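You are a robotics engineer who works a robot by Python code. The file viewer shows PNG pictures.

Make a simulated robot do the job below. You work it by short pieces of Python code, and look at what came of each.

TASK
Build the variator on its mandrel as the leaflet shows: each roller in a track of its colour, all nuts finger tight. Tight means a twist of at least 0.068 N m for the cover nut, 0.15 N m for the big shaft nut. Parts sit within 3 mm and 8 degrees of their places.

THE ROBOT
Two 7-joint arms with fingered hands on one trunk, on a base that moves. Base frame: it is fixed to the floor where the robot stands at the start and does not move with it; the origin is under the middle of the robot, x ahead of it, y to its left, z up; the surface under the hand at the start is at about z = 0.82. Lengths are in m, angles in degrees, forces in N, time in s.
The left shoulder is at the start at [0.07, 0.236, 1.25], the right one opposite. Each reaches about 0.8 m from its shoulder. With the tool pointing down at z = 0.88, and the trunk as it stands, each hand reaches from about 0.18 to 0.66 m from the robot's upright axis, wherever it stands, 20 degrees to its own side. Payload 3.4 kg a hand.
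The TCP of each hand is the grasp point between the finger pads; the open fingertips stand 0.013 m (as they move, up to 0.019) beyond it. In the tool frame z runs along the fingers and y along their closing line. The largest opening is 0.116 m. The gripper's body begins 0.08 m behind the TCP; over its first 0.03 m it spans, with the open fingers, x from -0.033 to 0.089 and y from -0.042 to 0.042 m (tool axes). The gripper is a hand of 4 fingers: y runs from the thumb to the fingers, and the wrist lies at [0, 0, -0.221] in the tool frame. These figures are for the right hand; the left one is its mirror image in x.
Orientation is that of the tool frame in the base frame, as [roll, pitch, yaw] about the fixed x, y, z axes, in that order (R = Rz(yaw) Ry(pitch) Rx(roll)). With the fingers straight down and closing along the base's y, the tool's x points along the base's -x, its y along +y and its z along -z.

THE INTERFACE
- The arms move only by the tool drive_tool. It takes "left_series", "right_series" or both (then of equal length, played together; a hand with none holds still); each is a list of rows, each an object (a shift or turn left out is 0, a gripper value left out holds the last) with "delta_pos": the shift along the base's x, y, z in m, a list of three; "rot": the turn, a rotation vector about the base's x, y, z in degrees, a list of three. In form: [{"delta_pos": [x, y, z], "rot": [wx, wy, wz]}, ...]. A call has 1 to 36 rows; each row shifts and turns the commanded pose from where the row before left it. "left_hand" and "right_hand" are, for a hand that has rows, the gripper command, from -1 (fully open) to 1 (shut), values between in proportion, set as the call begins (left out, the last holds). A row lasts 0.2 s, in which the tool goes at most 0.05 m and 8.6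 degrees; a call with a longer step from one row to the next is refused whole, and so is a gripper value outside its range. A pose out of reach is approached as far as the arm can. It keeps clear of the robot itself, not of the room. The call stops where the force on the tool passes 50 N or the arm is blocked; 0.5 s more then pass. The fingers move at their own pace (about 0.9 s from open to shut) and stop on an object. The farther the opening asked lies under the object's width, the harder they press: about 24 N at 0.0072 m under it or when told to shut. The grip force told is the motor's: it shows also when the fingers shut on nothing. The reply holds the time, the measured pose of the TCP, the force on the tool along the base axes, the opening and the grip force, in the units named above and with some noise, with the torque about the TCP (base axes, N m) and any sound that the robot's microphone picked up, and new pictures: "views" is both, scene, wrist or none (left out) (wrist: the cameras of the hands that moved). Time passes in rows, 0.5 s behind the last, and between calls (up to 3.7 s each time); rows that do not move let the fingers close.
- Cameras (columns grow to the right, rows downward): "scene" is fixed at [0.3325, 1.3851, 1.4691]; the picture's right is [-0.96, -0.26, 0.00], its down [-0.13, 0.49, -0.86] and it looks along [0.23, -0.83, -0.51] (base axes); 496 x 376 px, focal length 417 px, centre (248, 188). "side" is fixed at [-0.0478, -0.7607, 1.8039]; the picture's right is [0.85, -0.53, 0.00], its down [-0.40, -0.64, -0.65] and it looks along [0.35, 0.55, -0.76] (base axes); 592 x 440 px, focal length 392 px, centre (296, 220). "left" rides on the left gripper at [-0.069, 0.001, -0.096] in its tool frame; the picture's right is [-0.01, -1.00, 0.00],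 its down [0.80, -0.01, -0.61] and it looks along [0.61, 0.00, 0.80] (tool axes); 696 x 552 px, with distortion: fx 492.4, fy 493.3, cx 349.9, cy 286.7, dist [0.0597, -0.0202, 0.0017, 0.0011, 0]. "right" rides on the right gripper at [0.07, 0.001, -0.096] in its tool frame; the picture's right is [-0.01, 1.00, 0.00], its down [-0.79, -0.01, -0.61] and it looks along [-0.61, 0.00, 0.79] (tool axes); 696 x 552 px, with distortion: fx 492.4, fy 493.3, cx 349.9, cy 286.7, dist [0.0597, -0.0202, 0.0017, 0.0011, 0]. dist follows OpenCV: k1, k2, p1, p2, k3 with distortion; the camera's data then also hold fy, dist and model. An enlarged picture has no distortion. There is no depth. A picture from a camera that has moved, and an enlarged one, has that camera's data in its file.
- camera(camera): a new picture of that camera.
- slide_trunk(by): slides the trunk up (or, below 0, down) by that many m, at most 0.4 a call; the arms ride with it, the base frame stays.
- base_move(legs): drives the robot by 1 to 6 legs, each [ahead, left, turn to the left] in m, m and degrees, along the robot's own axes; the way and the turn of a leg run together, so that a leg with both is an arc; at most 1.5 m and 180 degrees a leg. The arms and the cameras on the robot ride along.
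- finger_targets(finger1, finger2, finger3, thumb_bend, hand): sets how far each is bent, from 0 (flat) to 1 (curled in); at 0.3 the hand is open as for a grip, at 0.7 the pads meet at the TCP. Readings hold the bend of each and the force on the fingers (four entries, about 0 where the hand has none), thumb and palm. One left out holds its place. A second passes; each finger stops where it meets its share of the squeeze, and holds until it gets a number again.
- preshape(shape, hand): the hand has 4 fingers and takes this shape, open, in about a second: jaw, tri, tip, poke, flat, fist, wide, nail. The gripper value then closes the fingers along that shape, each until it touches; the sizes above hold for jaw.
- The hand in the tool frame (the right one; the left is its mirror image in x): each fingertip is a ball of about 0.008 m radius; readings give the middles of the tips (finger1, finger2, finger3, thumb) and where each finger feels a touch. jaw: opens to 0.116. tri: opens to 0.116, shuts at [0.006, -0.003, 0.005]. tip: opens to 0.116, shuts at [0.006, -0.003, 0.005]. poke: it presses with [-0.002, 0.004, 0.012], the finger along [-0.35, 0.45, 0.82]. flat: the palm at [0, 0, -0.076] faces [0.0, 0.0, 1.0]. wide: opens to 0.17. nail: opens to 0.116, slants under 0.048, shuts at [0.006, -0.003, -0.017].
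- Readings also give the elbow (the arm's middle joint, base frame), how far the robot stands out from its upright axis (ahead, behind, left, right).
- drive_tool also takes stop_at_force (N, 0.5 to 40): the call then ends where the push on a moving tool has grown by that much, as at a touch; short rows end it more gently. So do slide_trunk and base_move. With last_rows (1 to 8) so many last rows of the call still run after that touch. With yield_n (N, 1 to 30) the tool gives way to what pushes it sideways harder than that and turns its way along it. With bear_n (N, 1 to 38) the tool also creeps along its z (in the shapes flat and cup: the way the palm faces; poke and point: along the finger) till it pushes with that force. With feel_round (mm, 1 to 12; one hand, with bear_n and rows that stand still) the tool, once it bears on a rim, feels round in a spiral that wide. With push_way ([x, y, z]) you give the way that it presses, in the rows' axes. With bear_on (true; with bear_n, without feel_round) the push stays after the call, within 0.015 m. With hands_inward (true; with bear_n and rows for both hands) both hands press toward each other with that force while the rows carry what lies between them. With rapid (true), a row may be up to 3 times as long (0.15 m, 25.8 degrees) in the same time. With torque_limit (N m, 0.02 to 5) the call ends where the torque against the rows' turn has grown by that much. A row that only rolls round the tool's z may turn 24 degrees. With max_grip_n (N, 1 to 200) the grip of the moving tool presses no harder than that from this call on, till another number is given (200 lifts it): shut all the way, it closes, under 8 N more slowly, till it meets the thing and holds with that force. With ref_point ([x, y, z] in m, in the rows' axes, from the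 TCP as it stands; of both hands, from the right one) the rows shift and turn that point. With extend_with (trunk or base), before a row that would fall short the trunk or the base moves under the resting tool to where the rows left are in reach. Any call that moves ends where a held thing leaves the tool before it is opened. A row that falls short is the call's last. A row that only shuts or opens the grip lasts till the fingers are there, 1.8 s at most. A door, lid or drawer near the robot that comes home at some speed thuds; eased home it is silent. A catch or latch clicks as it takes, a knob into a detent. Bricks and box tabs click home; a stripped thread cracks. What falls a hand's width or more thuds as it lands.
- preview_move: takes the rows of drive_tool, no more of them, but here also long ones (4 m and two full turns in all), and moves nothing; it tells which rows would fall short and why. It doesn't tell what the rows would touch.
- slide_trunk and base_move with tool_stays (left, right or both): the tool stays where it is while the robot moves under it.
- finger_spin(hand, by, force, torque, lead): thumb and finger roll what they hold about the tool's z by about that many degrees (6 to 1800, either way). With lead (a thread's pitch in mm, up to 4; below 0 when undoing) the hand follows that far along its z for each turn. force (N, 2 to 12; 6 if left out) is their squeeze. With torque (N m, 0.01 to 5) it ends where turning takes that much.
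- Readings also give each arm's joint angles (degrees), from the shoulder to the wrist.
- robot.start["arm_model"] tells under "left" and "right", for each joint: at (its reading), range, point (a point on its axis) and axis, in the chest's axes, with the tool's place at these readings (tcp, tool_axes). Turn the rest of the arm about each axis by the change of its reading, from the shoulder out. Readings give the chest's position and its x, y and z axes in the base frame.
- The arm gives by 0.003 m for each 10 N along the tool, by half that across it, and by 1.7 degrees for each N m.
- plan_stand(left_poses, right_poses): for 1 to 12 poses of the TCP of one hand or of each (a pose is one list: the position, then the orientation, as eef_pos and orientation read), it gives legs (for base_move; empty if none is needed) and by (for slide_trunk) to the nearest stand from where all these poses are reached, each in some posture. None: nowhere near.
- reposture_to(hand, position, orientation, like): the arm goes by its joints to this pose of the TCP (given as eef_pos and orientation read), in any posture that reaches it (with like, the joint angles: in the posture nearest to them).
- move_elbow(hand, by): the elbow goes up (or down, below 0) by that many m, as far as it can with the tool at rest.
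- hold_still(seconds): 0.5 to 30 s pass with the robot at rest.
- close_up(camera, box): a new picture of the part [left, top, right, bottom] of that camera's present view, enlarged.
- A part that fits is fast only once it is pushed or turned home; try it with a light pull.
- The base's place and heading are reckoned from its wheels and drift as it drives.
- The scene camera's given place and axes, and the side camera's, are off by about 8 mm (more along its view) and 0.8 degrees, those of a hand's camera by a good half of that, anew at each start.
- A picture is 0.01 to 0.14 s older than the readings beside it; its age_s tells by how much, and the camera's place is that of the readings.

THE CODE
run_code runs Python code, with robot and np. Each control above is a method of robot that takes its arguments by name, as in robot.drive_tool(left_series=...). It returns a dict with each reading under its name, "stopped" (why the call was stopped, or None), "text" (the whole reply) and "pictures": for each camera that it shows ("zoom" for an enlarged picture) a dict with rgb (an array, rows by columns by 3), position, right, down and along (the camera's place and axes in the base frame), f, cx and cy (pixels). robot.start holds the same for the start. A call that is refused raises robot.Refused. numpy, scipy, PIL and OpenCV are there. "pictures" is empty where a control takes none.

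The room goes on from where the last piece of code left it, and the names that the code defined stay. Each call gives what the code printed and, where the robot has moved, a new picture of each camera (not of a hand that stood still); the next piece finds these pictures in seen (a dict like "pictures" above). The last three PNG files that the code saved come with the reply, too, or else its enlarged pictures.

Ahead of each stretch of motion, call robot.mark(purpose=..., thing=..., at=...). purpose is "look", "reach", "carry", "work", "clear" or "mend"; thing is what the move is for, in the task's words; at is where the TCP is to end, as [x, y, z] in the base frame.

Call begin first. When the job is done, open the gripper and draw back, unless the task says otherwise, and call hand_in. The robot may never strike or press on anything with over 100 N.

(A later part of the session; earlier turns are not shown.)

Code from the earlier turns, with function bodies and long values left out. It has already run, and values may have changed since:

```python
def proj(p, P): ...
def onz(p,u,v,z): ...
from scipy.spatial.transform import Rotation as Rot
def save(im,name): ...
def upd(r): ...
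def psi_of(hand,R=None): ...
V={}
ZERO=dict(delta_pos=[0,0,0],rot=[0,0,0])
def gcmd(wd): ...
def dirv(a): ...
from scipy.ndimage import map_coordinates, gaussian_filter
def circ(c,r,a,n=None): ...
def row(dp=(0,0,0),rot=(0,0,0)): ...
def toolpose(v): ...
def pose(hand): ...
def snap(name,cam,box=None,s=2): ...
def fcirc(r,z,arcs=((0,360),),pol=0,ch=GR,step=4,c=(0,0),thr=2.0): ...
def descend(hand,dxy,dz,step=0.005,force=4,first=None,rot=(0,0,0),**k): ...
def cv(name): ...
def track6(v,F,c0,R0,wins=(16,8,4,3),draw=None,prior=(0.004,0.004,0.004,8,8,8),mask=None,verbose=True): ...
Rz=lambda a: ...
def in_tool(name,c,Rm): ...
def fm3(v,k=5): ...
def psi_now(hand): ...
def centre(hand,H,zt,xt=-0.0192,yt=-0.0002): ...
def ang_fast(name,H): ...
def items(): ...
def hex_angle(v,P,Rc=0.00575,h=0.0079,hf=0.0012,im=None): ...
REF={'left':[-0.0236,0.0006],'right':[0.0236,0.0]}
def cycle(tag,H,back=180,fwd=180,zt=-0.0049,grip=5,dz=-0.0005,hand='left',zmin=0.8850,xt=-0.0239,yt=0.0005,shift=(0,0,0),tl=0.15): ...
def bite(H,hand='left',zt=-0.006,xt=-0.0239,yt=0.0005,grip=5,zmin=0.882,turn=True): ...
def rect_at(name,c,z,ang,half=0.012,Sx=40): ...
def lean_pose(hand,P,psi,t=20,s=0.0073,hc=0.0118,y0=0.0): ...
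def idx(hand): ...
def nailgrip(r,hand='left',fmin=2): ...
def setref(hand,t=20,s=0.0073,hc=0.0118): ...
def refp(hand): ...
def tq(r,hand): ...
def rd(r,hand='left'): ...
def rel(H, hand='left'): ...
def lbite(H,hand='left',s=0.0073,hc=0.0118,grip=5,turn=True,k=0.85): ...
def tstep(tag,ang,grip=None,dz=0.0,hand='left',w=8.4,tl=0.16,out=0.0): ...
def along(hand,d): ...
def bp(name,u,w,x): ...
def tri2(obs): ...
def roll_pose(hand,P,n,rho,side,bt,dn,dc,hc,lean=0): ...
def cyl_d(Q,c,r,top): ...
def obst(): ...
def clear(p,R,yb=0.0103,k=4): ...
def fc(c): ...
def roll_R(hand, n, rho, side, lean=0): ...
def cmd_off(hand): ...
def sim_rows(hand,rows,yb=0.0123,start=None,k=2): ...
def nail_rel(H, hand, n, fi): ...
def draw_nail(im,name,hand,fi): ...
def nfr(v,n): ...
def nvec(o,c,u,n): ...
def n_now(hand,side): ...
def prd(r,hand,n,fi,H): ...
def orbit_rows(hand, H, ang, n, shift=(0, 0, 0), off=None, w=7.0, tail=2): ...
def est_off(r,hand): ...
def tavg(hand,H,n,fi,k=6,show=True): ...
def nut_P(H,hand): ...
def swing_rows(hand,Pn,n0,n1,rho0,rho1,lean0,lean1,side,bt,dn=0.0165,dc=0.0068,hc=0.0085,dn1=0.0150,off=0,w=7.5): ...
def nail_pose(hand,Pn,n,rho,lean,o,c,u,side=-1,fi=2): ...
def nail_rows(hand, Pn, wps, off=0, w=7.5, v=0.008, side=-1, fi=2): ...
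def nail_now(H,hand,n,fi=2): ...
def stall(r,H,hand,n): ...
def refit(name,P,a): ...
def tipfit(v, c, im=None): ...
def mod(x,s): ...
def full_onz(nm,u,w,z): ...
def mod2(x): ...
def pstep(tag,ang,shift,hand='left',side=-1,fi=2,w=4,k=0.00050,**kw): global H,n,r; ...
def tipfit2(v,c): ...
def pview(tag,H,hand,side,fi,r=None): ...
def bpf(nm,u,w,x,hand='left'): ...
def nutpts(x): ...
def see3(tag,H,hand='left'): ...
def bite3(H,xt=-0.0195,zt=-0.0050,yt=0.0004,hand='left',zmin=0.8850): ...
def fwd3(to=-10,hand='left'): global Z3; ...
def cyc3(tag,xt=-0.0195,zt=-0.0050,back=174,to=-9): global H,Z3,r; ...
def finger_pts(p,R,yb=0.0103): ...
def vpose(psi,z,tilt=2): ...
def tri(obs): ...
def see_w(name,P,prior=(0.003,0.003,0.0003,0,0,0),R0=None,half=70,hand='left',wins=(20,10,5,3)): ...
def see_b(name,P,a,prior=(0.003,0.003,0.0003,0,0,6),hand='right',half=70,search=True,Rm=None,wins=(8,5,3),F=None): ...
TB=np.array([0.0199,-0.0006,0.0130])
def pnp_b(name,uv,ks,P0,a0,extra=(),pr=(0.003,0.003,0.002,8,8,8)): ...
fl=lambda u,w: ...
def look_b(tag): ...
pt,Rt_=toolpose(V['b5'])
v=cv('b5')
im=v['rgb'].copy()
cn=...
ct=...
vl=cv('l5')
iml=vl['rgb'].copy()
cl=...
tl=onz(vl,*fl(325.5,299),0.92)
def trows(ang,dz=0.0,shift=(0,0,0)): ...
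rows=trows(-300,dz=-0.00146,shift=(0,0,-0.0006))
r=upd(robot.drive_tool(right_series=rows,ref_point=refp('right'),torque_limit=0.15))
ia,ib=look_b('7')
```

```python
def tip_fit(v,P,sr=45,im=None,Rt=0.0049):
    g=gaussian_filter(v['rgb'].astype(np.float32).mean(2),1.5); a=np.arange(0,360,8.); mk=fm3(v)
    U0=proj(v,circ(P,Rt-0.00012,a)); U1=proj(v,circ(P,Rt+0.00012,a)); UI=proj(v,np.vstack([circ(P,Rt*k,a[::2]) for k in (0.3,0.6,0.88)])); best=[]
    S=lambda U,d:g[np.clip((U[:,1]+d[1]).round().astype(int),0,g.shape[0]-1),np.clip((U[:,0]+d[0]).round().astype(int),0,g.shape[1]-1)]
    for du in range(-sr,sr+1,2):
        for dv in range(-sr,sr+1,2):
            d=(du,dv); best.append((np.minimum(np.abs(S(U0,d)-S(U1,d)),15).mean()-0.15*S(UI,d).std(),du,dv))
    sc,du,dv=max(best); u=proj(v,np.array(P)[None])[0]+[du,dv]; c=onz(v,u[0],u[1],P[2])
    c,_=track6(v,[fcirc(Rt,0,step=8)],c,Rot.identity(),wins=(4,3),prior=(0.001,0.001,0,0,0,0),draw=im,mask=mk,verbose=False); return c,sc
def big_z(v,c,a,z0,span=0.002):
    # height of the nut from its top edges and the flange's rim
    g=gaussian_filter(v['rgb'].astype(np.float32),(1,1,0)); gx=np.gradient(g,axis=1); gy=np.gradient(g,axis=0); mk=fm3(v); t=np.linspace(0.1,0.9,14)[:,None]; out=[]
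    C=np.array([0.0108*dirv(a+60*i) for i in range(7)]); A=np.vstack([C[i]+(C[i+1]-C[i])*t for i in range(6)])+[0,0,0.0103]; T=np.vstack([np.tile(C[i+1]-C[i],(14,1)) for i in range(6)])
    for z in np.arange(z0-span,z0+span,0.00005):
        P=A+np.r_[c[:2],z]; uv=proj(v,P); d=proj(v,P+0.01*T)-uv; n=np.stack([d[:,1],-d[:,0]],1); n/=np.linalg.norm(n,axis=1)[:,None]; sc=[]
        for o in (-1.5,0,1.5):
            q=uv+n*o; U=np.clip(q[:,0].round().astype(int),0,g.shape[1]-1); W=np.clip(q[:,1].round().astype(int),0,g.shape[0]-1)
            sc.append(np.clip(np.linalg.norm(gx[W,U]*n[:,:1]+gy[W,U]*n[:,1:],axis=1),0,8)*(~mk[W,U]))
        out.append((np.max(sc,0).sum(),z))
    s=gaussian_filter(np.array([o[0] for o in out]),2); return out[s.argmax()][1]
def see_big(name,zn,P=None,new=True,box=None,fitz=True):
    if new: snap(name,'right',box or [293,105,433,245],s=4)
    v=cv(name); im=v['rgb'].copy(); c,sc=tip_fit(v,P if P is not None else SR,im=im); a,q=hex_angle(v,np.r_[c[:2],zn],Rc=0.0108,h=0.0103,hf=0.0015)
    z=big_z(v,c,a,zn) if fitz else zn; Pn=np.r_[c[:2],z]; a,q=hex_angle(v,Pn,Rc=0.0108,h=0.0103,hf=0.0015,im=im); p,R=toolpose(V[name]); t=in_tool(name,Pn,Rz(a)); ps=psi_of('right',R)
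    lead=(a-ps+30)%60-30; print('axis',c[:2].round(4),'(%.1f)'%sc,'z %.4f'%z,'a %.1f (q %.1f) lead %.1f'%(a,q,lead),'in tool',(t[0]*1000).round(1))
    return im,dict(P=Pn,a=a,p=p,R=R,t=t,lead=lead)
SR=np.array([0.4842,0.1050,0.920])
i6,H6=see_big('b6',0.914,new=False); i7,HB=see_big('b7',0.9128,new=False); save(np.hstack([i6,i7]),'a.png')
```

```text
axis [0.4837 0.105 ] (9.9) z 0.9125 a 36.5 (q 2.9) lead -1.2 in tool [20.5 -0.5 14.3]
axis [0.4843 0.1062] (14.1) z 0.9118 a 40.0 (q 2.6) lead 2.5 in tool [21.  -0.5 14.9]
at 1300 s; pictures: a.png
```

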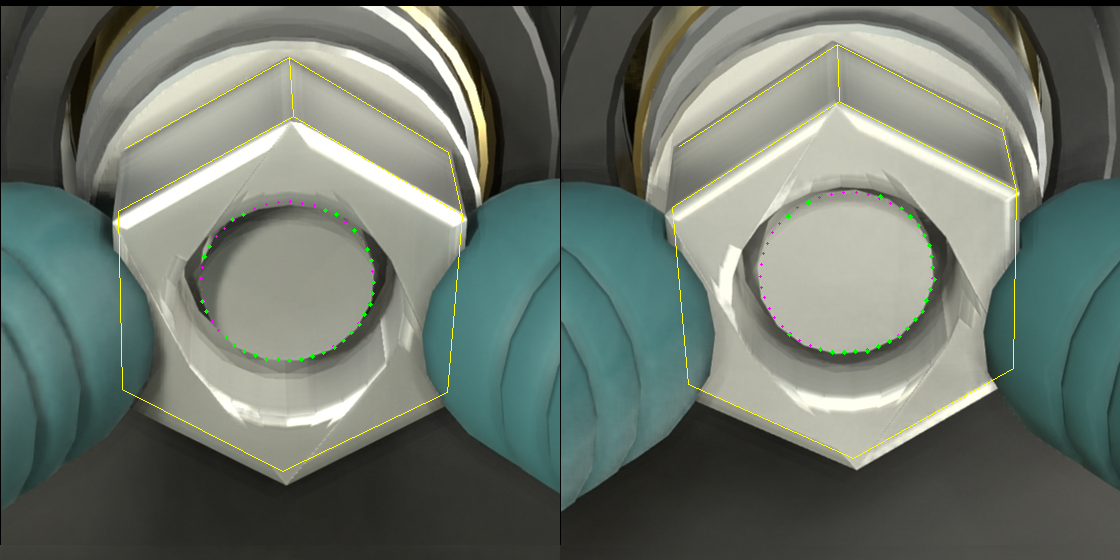

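```python
ZN=0.9124; REF['right']=[0.0193,-0.0003,0.006]
def back_b(ang,HB,r,zn,extra=(0,0,0)):
    p,R=pose('right'); F=np.array(r.get('right_mean force',r['right_contact_force'])); t=HB['t'][0]
    d=R.apply([t[0]-0.0193,t[1]+0.0003,0])+0.0002*F*(np.abs(F)>1); d[2]=zn+0.0126-p[2]; d=d+extra
    r=upd(robot.drive_tool(right_series=trows(ang,shift=d),right_hand=gcmd(0.031),ref_point=refp('right'))); rd(r,'right'); return r
def see_big2(tag,zn):
    global SR
    snap('b'+tag,'right',[293,105,433,245],s=4); v=cv('b'+tag); im=v['rgb'].copy(); c,sc=tip_fit(v,SR,im=im,Rt=0.00505); Pn=np.r_[c[:2],zn]
    a,q=hex_angle(v,Pn,Rc=0.0109,h=0.0105,hf=0.0015,im=im); p,R=toolpose(V['b'+tag]); t=in_tool('b'+tag,Pn,Rz(a)); lead=(a-psi_of('right',R)+30)%60-30
    print('axis',c[:2].round(4),'(%.1f)'%sc,'a %.1f (q %.1f) lead %.1f'%(a,q,lead),'in tool',(t[0]*1000).round(1))
    snap('l'+tag,'left',[300,455,390,545],s=6); il=V['l'+tag]['rgb'][::-1,::-1]; il=np.vstack([il,np.zeros((560-il.shape[0],il.shape[1],3),np.uint8)])
    return np.hstack([im,il]),dict(P=Pn,a=a,p=p,R=R,t=t,lead=lead)
r=back_b(300,HB,r,ZN)
im,HB=see_big2('8',ZN); save(im,'a.png')
```

```text
t 1307.5 [0.4874, 0.0851, 0.9238] psi 277.9 F(out,left,up) [-0.1 -0.4  0.1] tq 0.022 gf 0.1 ff [0.1, 0.1, 0.1, 0.0, 0.0, 0.0] 
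   tips [[19.6, 24.0, 4.8], [20.3, -24.2, 3.6]] touch None 
axis [0.4844 0.1063] (11.7) a 41.0 (q 2.6) lead 3.1 in tool [19.9  0.5 11.2]
at 1308 s; pictures: scene, right, side, a.png
```

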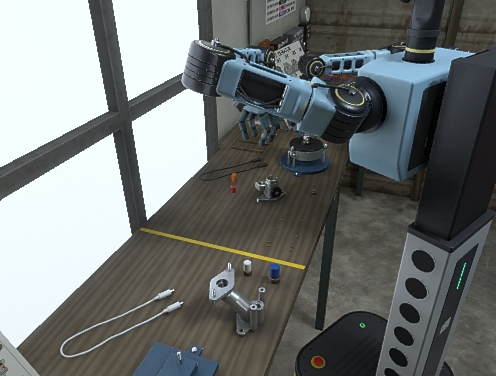

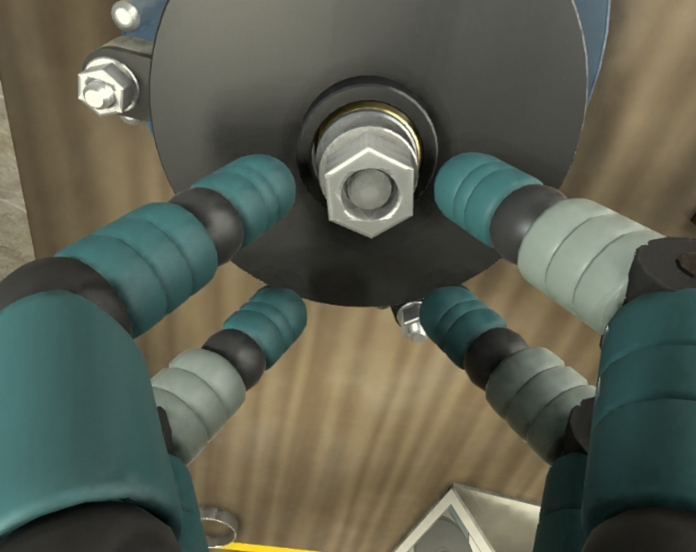

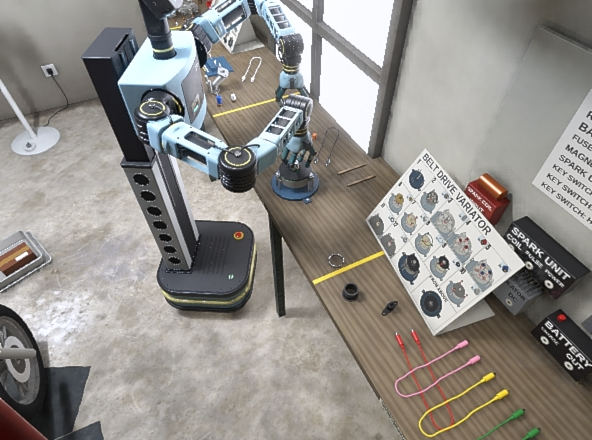

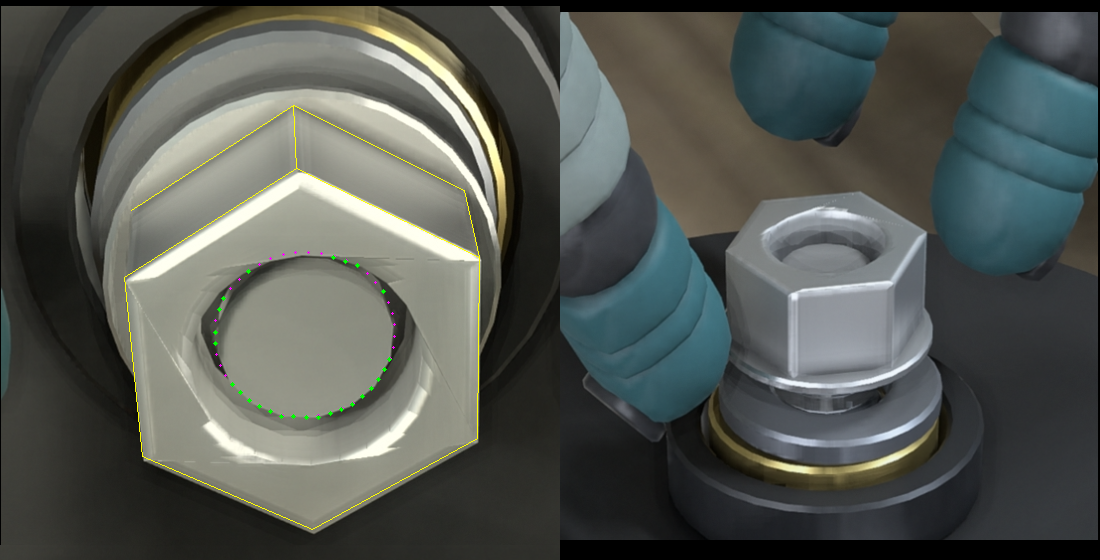

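```python
def gap_b(tag):
    vl=cv('l'+tag); best=[]; g=gaussian_filter(vl['rgb'].astype(np.float32).mean(2),1.0); a=np.arange(61-25,61+50,3.); S=lambda U:map_coordinates(g,[U[:,1],U[:,0]],order=1)
    for z in np.arange(0.9050,0.9150,0.00005):
        best.append(((S(proj(vl,circ([0.4860,0.1035,z+0.0003],0.0118,a)))-S(proj(vl,circ([0.4860,0.1035,z-0.0003],0.0118,a)))).clip(-60,60).mean(),z))
    b=np.array(best); pk=[(round(b[i,1],4),round(b[i,0])) for i in range(1,len(b)-1) if b[i,0]>=b[i-1,0] and b[i,0]>b[i+1,0] and b[i,0]>12]; print('flange edge candidates',pk); return pk
def bite_b(HB,g=6,zt=0.0124):
    d=centre('right',HB,zt,xt=0.0194,yt=-0.0003); d=d*(np.abs(d)>0.0004)*0.8; tr=float(np.clip(HB['lead']-np.clip(HB['lead'],-2,4),-8.4,8.4))
    r=upd(robot.drive_tool(right_series=[row(d,(0,0,tr)),ZERO,ZERO],right_hand=1,max_grip_n=g,ref_point=refp('right'))); rd(r,'right'); return r
def fwd_b(ang=300,tl=0.12):
    r=upd(robot.drive_tool(right_series=trows(-ang,dz=-0.00175*ang/360),ref_point=refp('right'),torque_limit=tl)); rd(r,'right'); return r
gap_b('8'); ZN=0.9115; HB['t']=(HB['t'][0]+[0,0,0.0009],HB['t'][1])
r=bite_b(HB); r=fwd_b(300); ZN-=0.00146
i1,HB=see_big2('9',ZN)
if not r['stopped']:
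    r=back_b(300+np.clip(HB['lead']-1,-8,3),HB,r,ZN); im,HB=see_big2('10',ZN); gap_b('10'); save(np.vstack([i1,im]),'a.png')
else: save(i1,'a.png')
```

```text
flange edge candidates [(np.float64(0.9061), 16), (np.float64(0.9062), 16), (np.float64(0.9071), 21), (np.float64(0.914), 49), (np.float64(0.9145), 51)]
t 1309.4 [0.4875, 0.0842, 0.9241] psi 277.9 F(out,left,up) [ 0.1 -0.2  0.2] tq -0.010 gf 0.1 ff [0.0, 0.1, 0.0, 0.0, 0.1, 0.0] 
   tips [[18.4, 18.2, 3.5], [19.1, -19.1, 5.5]] touch None 
t 1317.2 [0.5025, 0.0968, 0.9239] psi 337.9 F(out,left,up) [ 0.5 -3.5 -0.2] tq 0.013 gf 6.3 ff [4.2, 0.1, 0.0, 0.0, 7.3, 0.1] 
   tips [[18.6, 15.3, 2.9], [18.3, -15.4, 5.1]] touch [[18.6, 9.2, 4.5], None, None, [18.6, -10.0, 5.4]] 
axis [0.4839 0.1055] (14.3) a 41.5 (q 2.2) lead 3.5 in tool [19.9 -1.  13.7]
t 1324.9 [0.4875, 0.0825, 0.9229] psi 280.3 F(out,left,up) [ 0.7 -0.4 -0.5] tq -0.009 gf 0.2 ff [0.0, 0.1, 0.0, 0.0, 0.0, 0.0] 
   tips [[18.4, 23.1, 4.6], [19.4, -24.0, 4.2]] touch None 
axis [0.4837 0.1055] (12.8) a 44.0 (q 2.1) lead 3.5 in tool [21.   0.6 12.9]
flange edge candidates [(np.float64(0.9052), 20), (np.float64(0.9069), 54), (np.float64(0.9123), 53), (np.float64(0.913), 58)]
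at 1325 s; pictures: scene, side, a.png
```

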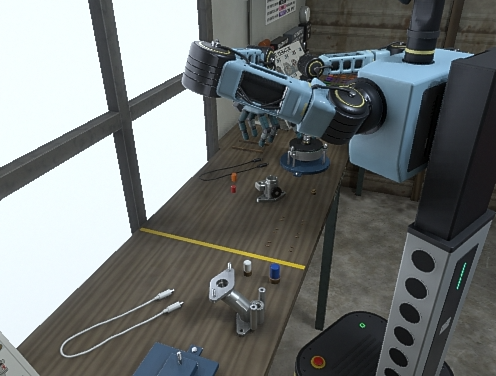

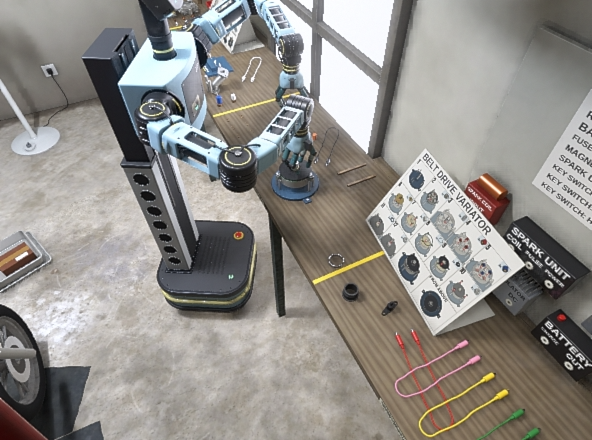

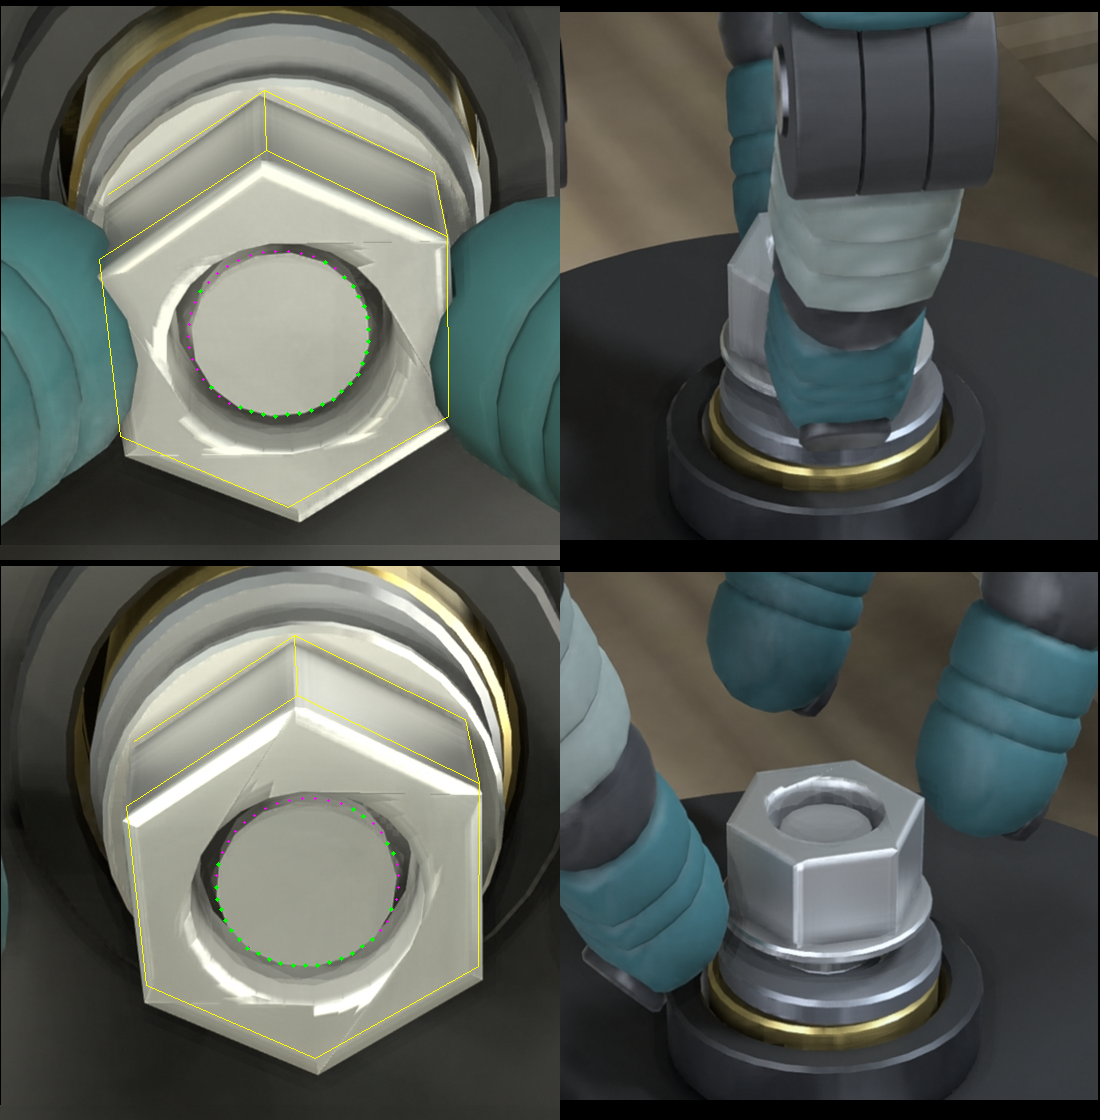

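```python
SR=np.array([0.4842,0.1055,0.921]); PITCH=0.00125; ZN=0.9117
def fwd_b(ang=300,tl=0.12):
    r=upd(robot.drive_tool(right_series=trows(-ang,dz=-PITCH*ang/360),ref_point=refp('right'),torque_limit=tl)); rd(r,'right'); return r
def bite_b(HB,g=8,zt=0.0124):
    d=centre('right',HB,zt,xt=0.0194,yt=-0.0003); d=d*(np.abs(d)>0.0004)*0.8; tr=float(np.clip(HB['lead']-np.clip(HB['lead'],-2,4),-8.4,8.4))
    r=upd(robot.drive_tool(right_series=[row(d,(0,0,tr)),ZERO],right_hand=1,max_grip_n=g,ref_point=refp('right'))); rd(r,'right'); return r
_,HB=see_big2('10',ZN)
def cyc_b(k):
    global r,HB,ZN
    r=bite_b(HB); r=fwd_b(300); ZN-=PITCH*300/360
    i1,HB=see_big2(k+'a',ZN)
    if r['stopped']: return i1
    r=back_b(300+float(np.clip(HB['lead']-3,-8,3))-(3 if psi_now('right')>341 else 0),HB,r,ZN); im,HB=see_big2(k+'b',ZN); gap_b(k+'b'); return np.vstack([i1,im])
save(cyc_b('11'),'a.png')
```

```text
axis [0.4836 0.1061] (12.3) a 45.0 (q 2.4) lead 4.5 in tool [21.5  0.7 11.2]
t 1326.0 [0.4885, 0.0861, 0.9229] psi 280.8 F(out,left,up) [0.  0.6 0.2] tq 0.032 gf 0.0 ff [0.4, 0.0, 0.0, 0.1, 0.1, 0.1] 
   tips [[18.5, 15.8, 5.1], [19.2, -18.0, 5.4]] touch [[18.3, 8.9, 5.3], None, None, None] 
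t 1333.8 [0.5027, 0.0994, 0.9249] psi 340.7 F(out,left,up) [0.5 1.3 0.3] tq 0.006 gf 8.1 ff [8.2, 0.1, 0.0, 0.0, 7.7, 0.1] 
   tips [[19.4, 13.1, 6.0], [18.8, -17.0, 4.1]] touch [[17.7, 8.6, 5.2], None, None, [18.8, -10.4, 4.9]] 
axis [0.4836 0.1053] (14.7) a 45.5 (q 2.8) lead 4.7 in tool [19.5 -2.2 13.5]
t 1341.6 [0.4885, 0.0845, 0.9222] psi 282.6 F(out,left,up) [-0.7  0.1 -0.3] tq 0.061 gf 0.2 ff [0.0, 0.1, 0.0, 0.1, 0.1, 0.0] 
   tips [[18.3, 23.4, 4.9], [18.6, -23.3, 5.4]] touch None 
axis [0.4841 0.107 ] (14.2) a 45.0 (q 2.2) lead 2.5 in tool [20.8  0.7 11.2]
flange edge candidates [(np.float64(0.9052), 19), (np.float64(0.907), 52), (np.float64(0.9112), 56), (np.float64(0.9119), 58), (np.float64(0.9146), 14)]
at 1342 s; pictures: scene, side, a.png
```

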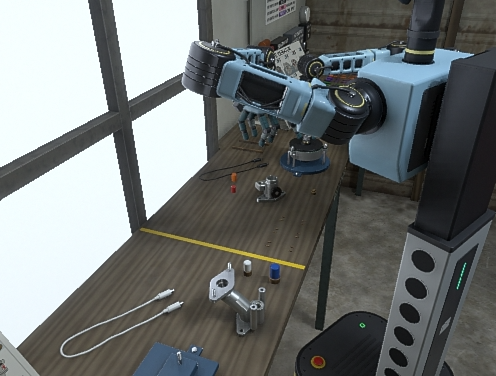

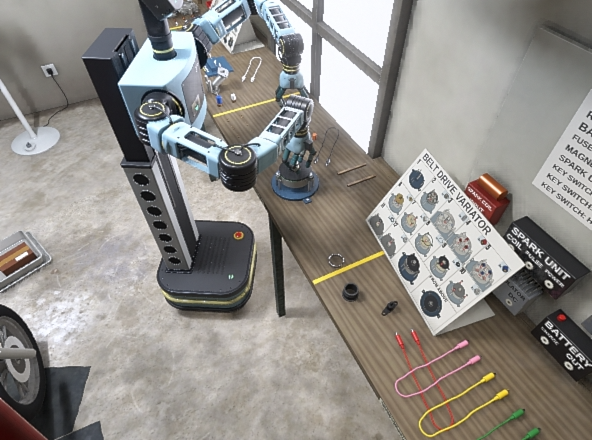

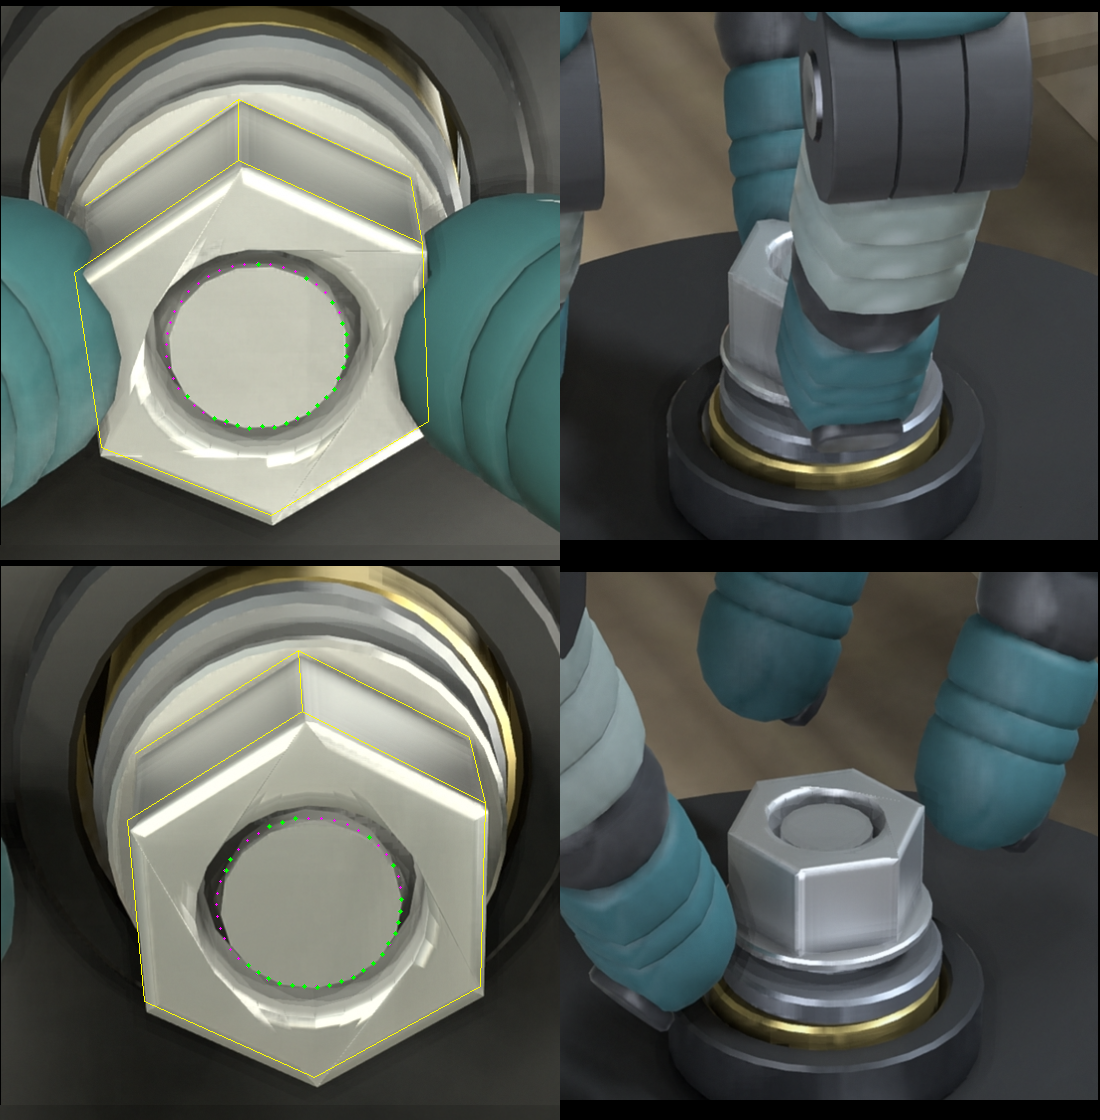

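```python
ia=cyc_b('12'); save(ia,'a.png')
if not r['stopped'] and abs(HB['lead'])<12 and abs(HB['t'][0][0]-0.0194)<0.004:
    ib=cyc_b('13'); save(ib,'b.png')
```

```text
t 1342.5 [0.4904, 0.0843, 0.922] psi 282.5 F(out,left,up) [ 1.   0.4 -0.3] tq -0.003 gf 0.1 ff [0.7, 0.1, 0.1, 0.1, 0.8, 0.0] 
   tips [[18.9, 16.8, 5.8], [18.3, -17.7, 4.8]] touch [[18.1, 9.2, 5.8], None, None, [18.6, -9.6, 4.8]] 
t 1350.3 [0.5029, 0.0988, 0.9226] psi 342.7 F(out,left,up) [1.4 0.8 0.4] tq 0.024 gf 8.0 ff [6.9, 0.1, 0.0, 0.0, 7.5, 0.1] 
   tips [[18.7, 13.6, 5.6], [19.5, -15.6, 3.9]] touch [[17.7, 9.5, 5.2], None, None, [18.8, -10.0, 4.2]] 
axis [0.4832 0.1053] (14.4) a 50.0 (q 2.3) lead 7.4 in tool [20.1 -1.  12.7]
t 1357.9 [0.4883, 0.0855, 0.9238] psi 282.7 F(out,left,up) [-0.5 -0.9  0. ] tq -0.027 gf 0.0 ff [0.1, 0.1, 0.0, 0.1, 0.1, 0.0] 
   tips [[20.1, 24.1, 5.5], [18.8, -22.8, 5.4]] touch None 
axis [0.4841 0.1066] (13.5) a 48.0 (q 2.2) lead 5.5 in tool [19.7  0.6 13.7]
flange edge candidates [(np.float64(0.9052), 16), (np.float64(0.9069), 52), (np.float64(0.9103), 58), (np.float64(0.9106), 57), (np.float64(0.9133), 13)]
t 1358.9 [0.4889, 0.086, 0.922] psi 284.0 F(out,left,up) [-0.2  0.4 -0.2] tq 0.047 gf 0.0 ff [0.7, 0.0, 0.1, 0.0, 0.8, 0.0] 
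   tips [[18.4, 18.5, 5.2], [18.7, -16.2, 5.0]] touch [[18.1, 11.5, 4.2], None, None, [18.7, -8.3, 5.5]] 
t 1366.7 [0.5026, 0.0986, 0.9212] psi 344.1 F(out,left,up) [ 0.8 -1.1  0.2] tq 0.028 gf 7.8 ff [6.7, 0.0, 0.0, 0.1, 7.8, 0.0] 
   tips [[19.0, 15.3, 5.1], [18.1, -15.6, 3.9]] touch [[18.3, 9.3, 5.0], None, None, [18.9, -9.8, 3.3]] 
axis [0.4833 0.1054] (13.1) a 47.5 (q 1.8) lead 3.5 in tool [20.1 -0.8 13.2]
t 1374.3 [0.4874, 0.0839, 0.921] psi 281.3 F(out,left,up) [ 0.5 -0.9 -0.1] tq 0.012 gf 0.1 ff [0.0, 0.1, 0.0, 0.1, 0.1, 0.0] 
   tips [[18.0, 24.1, 5.4], [18.3, -23.9, 4.8]] touch None 
axis [0.4838 0.1063] (12.9) a 50.5 (q 2.0) lead 9.2 in tool [20.5  0.9 12.8]
flange edge candidates [(np.float64(0.9052), 15), (np.float64(0.9069), 51), (np.float64(0.9096), 60), (np.float64(0.9123), 14)]
at 1374 s; pictures: scene, side, a.png, b.png
```

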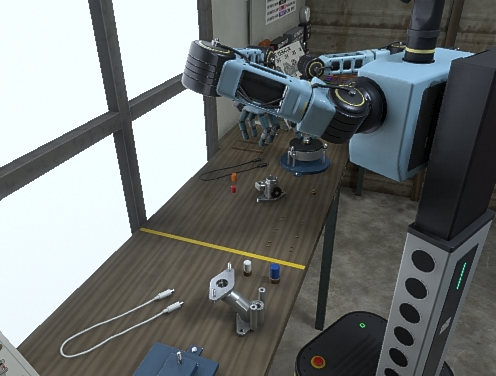

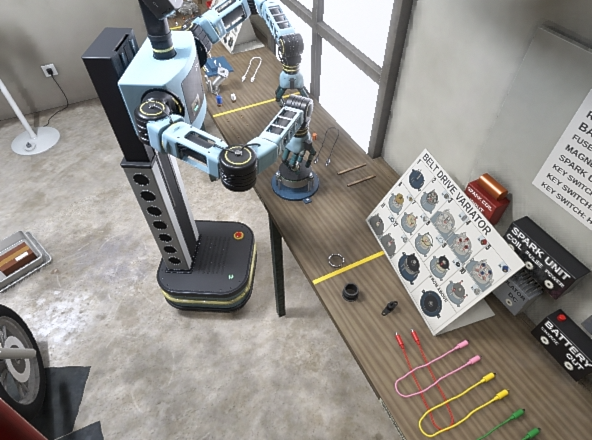

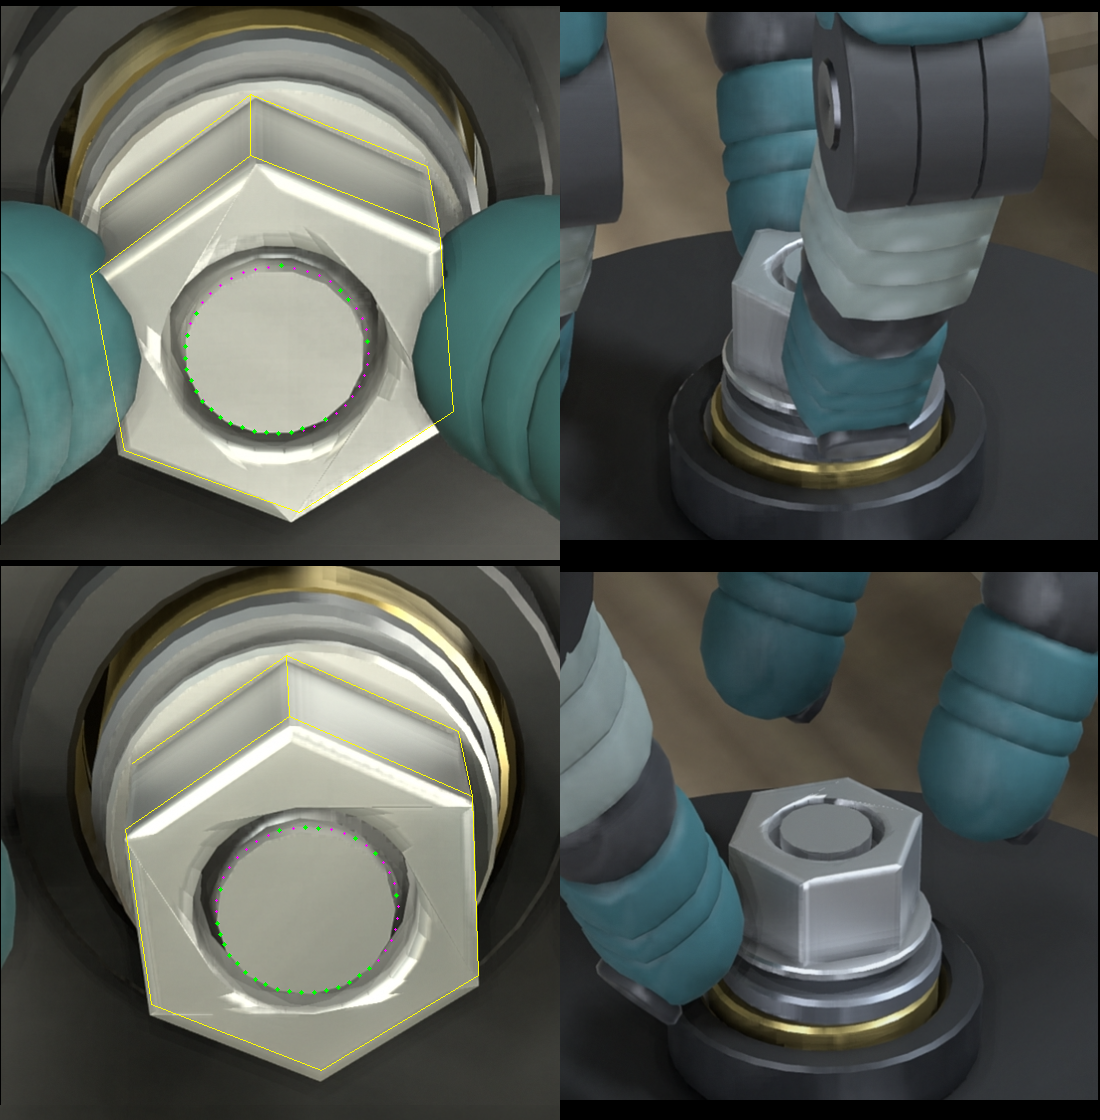

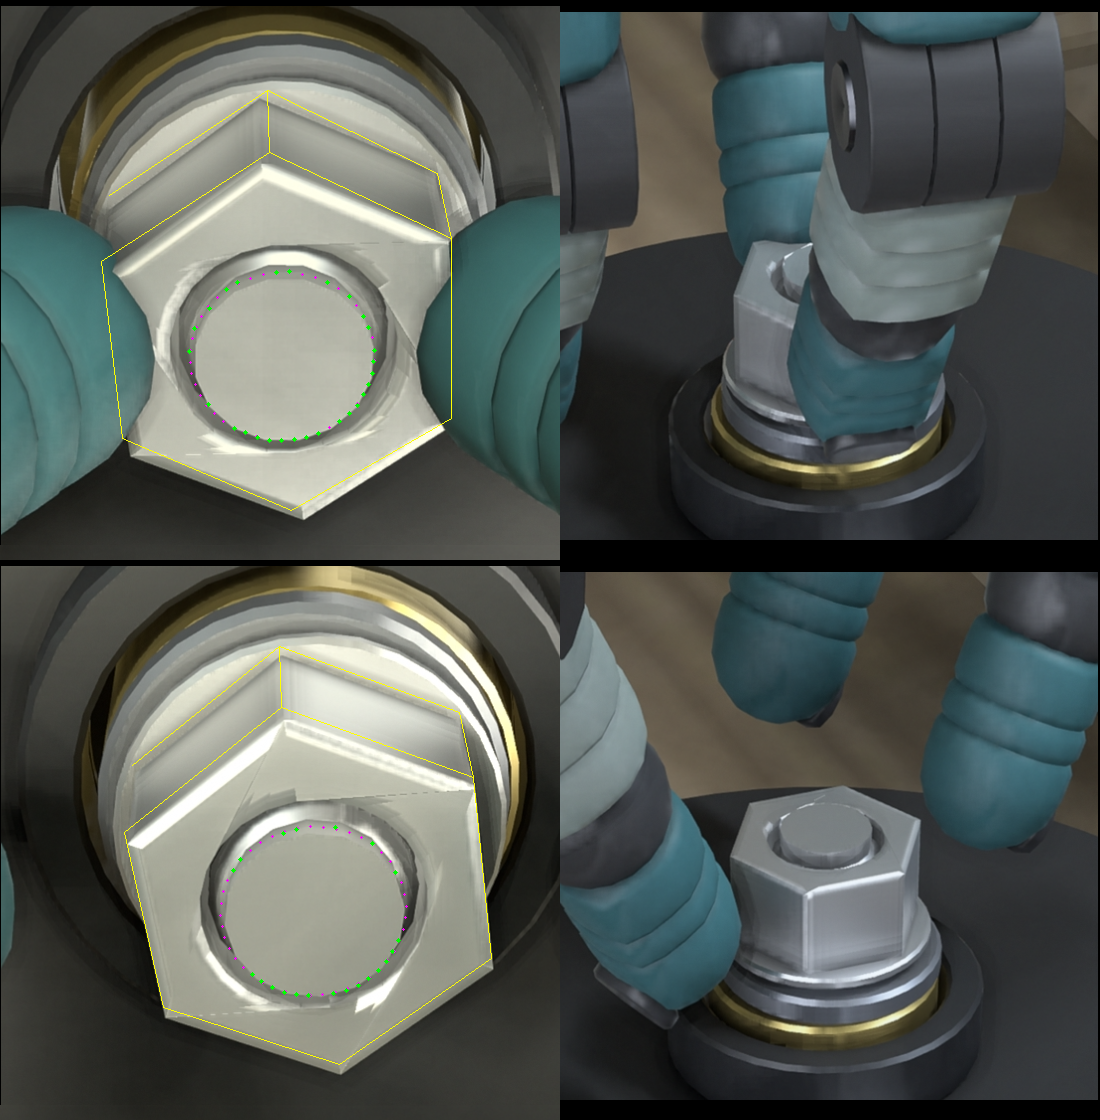

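```python
ZN+=0.0005; HB['t']=(HB['t'][0]-[0,0,0.0005],HB['t'][1])
r=bite_b(HB); r=fwd_b(300,tl=0.10); ZN-=PITCH*300/360
i1,HB=see_big2('14a',ZN)
if not r['stopped']:
    r=back_b(min(300+float(np.clip(HB['lead']-2,-8,3)),(288-psi_now('right'))%360),HB,r,ZN); im,HB=see_big2('14b',ZN); gap_b('14b'); save(np.vstack([i1,im]),'a.png'); print(r['right_joint angles'])
else: save(i1,'a.png')
```

```text
t 1375.2 [0.4891, 0.0868, 0.9226] psi 286.9 F(out,left,up) [ 0.2  1.1 -0.4] tq 0.021 gf 0.2 ff [0.7, 0.0, 0.0, 0.1, 0.4, 0.0] 
   tips [[19.0, 16.9, 5.0], [17.3, -15.9, 3.6]] touch [[17.9, 10.3, 4.7], None, None, [18.9, -9.0, 4.3]] 
t 1382.9 [0.5032, 0.1002, 0.9231] psi 346.8 F(out,left,up) [-0.8  1.5 -0.1] tq 0.079 gf 8.0 ff [7.1, 0.1, 0.0, 0.1, 7.1, 0.0] 
   tips [[18.6, 13.9, 4.0], [17.3, -15.9, 3.6]] touch [[17.6, 9.4, 5.0], None, None, [18.9, -10.9, 3.9]] 
axis [0.4837 0.1052] (13.2) a 59.5 (q 2.7) lead 12.7 in tool [20.1 -1.6 14.7]
t 1390.6 [0.4901, 0.0865, 0.9205] psi 288.0 F(out,left,up) [-0.2 -0.  -0.5] tq 0.039 gf 0.1 ff [0.0, 0.0, 0.1, 0.1, 0.1, 0.1] 
   tips [[18.5, 23.1, 3.4], [18.0, -22.7, 4.3]] touch None 
axis [0.4845 0.1066] (12.5) a 59.0 (q 2.7) lead 11.0 in tool [18.8  1.1 12. ]
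flange edge candidates [(np.float64(0.9053), 13), (np.float64(0.907), 47), (np.float64(0.9088), 53), (np.float64(0.9114), 13)]
[84.6, 34.2, -88.9, 103.2, -95.0, 89.0, -164.0]
at 1391 s; pictures: scene, right, side, a.png
```

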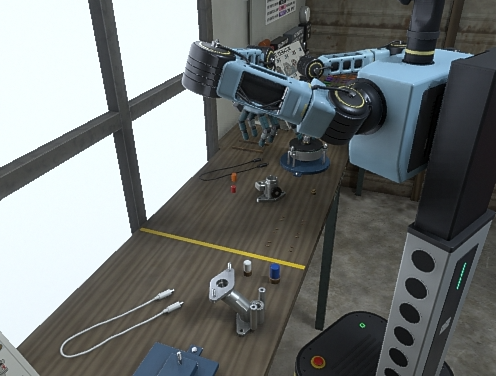

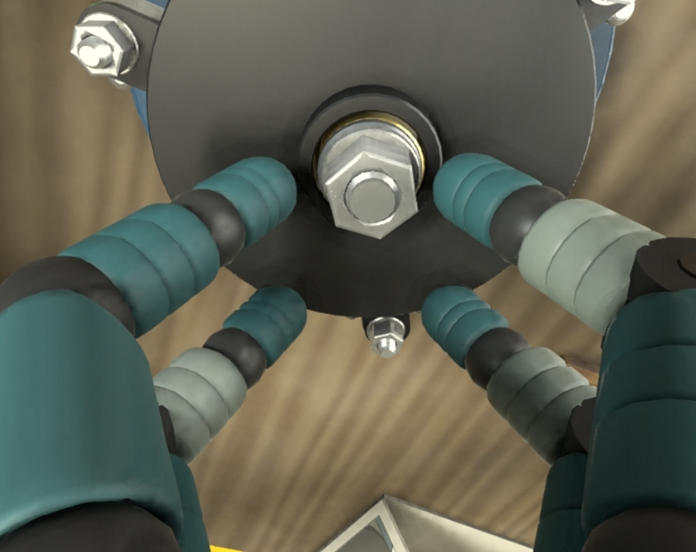

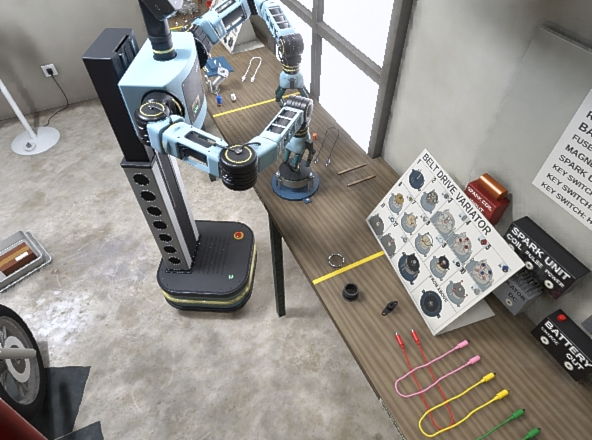

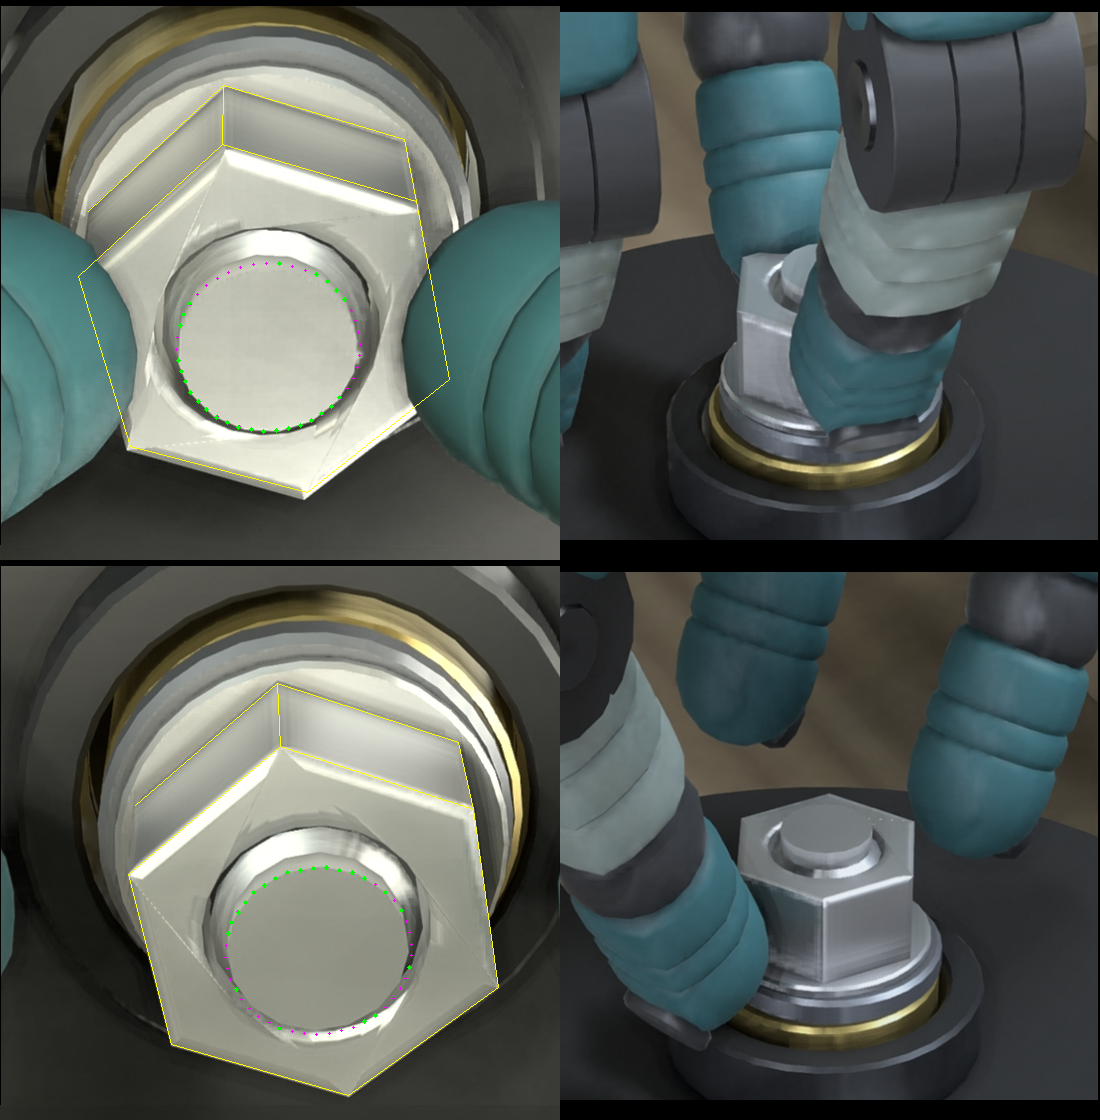

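```python
robot.mark(purpose='work',thing='big shaft nut: tighten',at=[0.475,0.089,0.921])
d=centre('right',HB,0.0124,xt=0.0192,yt=-0.0003)*0.7
r=upd(robot.drive_tool(right_series=trows(-47,shift=d),right_hand=gcmd(0.027),ref_point=refp('right'))); rd(r,'right')
im,HB=see_big2('15',ZN); save(im,'a.png')
def tqb(k=3):
    T=[];Fs=[]
    for i in range(k):
        r=upd(robot.hold_still(seconds=0.5)); R=Rot.from_euler('xyz',r['right_orientation'],degrees=True); a=R.apply(HB['t'][0]); F=np.array(r['right_mean force'])
        T.append((np.array(r['right_moment'])-np.cross(a,F))[2]); Fs.append(F)
    print('twist',np.round(T,3),'mean %.3f'%np.mean(T),'F',np.mean(Fs,0).round(1),'ff',r['right_finger forces']); return r
```

```text
t 1392.5 [0.476, 0.0864, 0.9201] psi 240.9 F(out,left,up) [ 1.1 -0.6 -0.7] tq -0.022 gf 0.0 ff [0.1, 0.0, 0.1, 0.1, 0.1, 0.0] 
   tips [[19.1, 21.0, 4.7], [19.1, -21.3, 4.3]] touch None 
axis [0.4852 0.1062] (9.9) a 0.0 (q 3.0) lead -1.0 in tool [20.8  0.  11.8]
at 1392 s; pictures: scene, right, side, a.png
```

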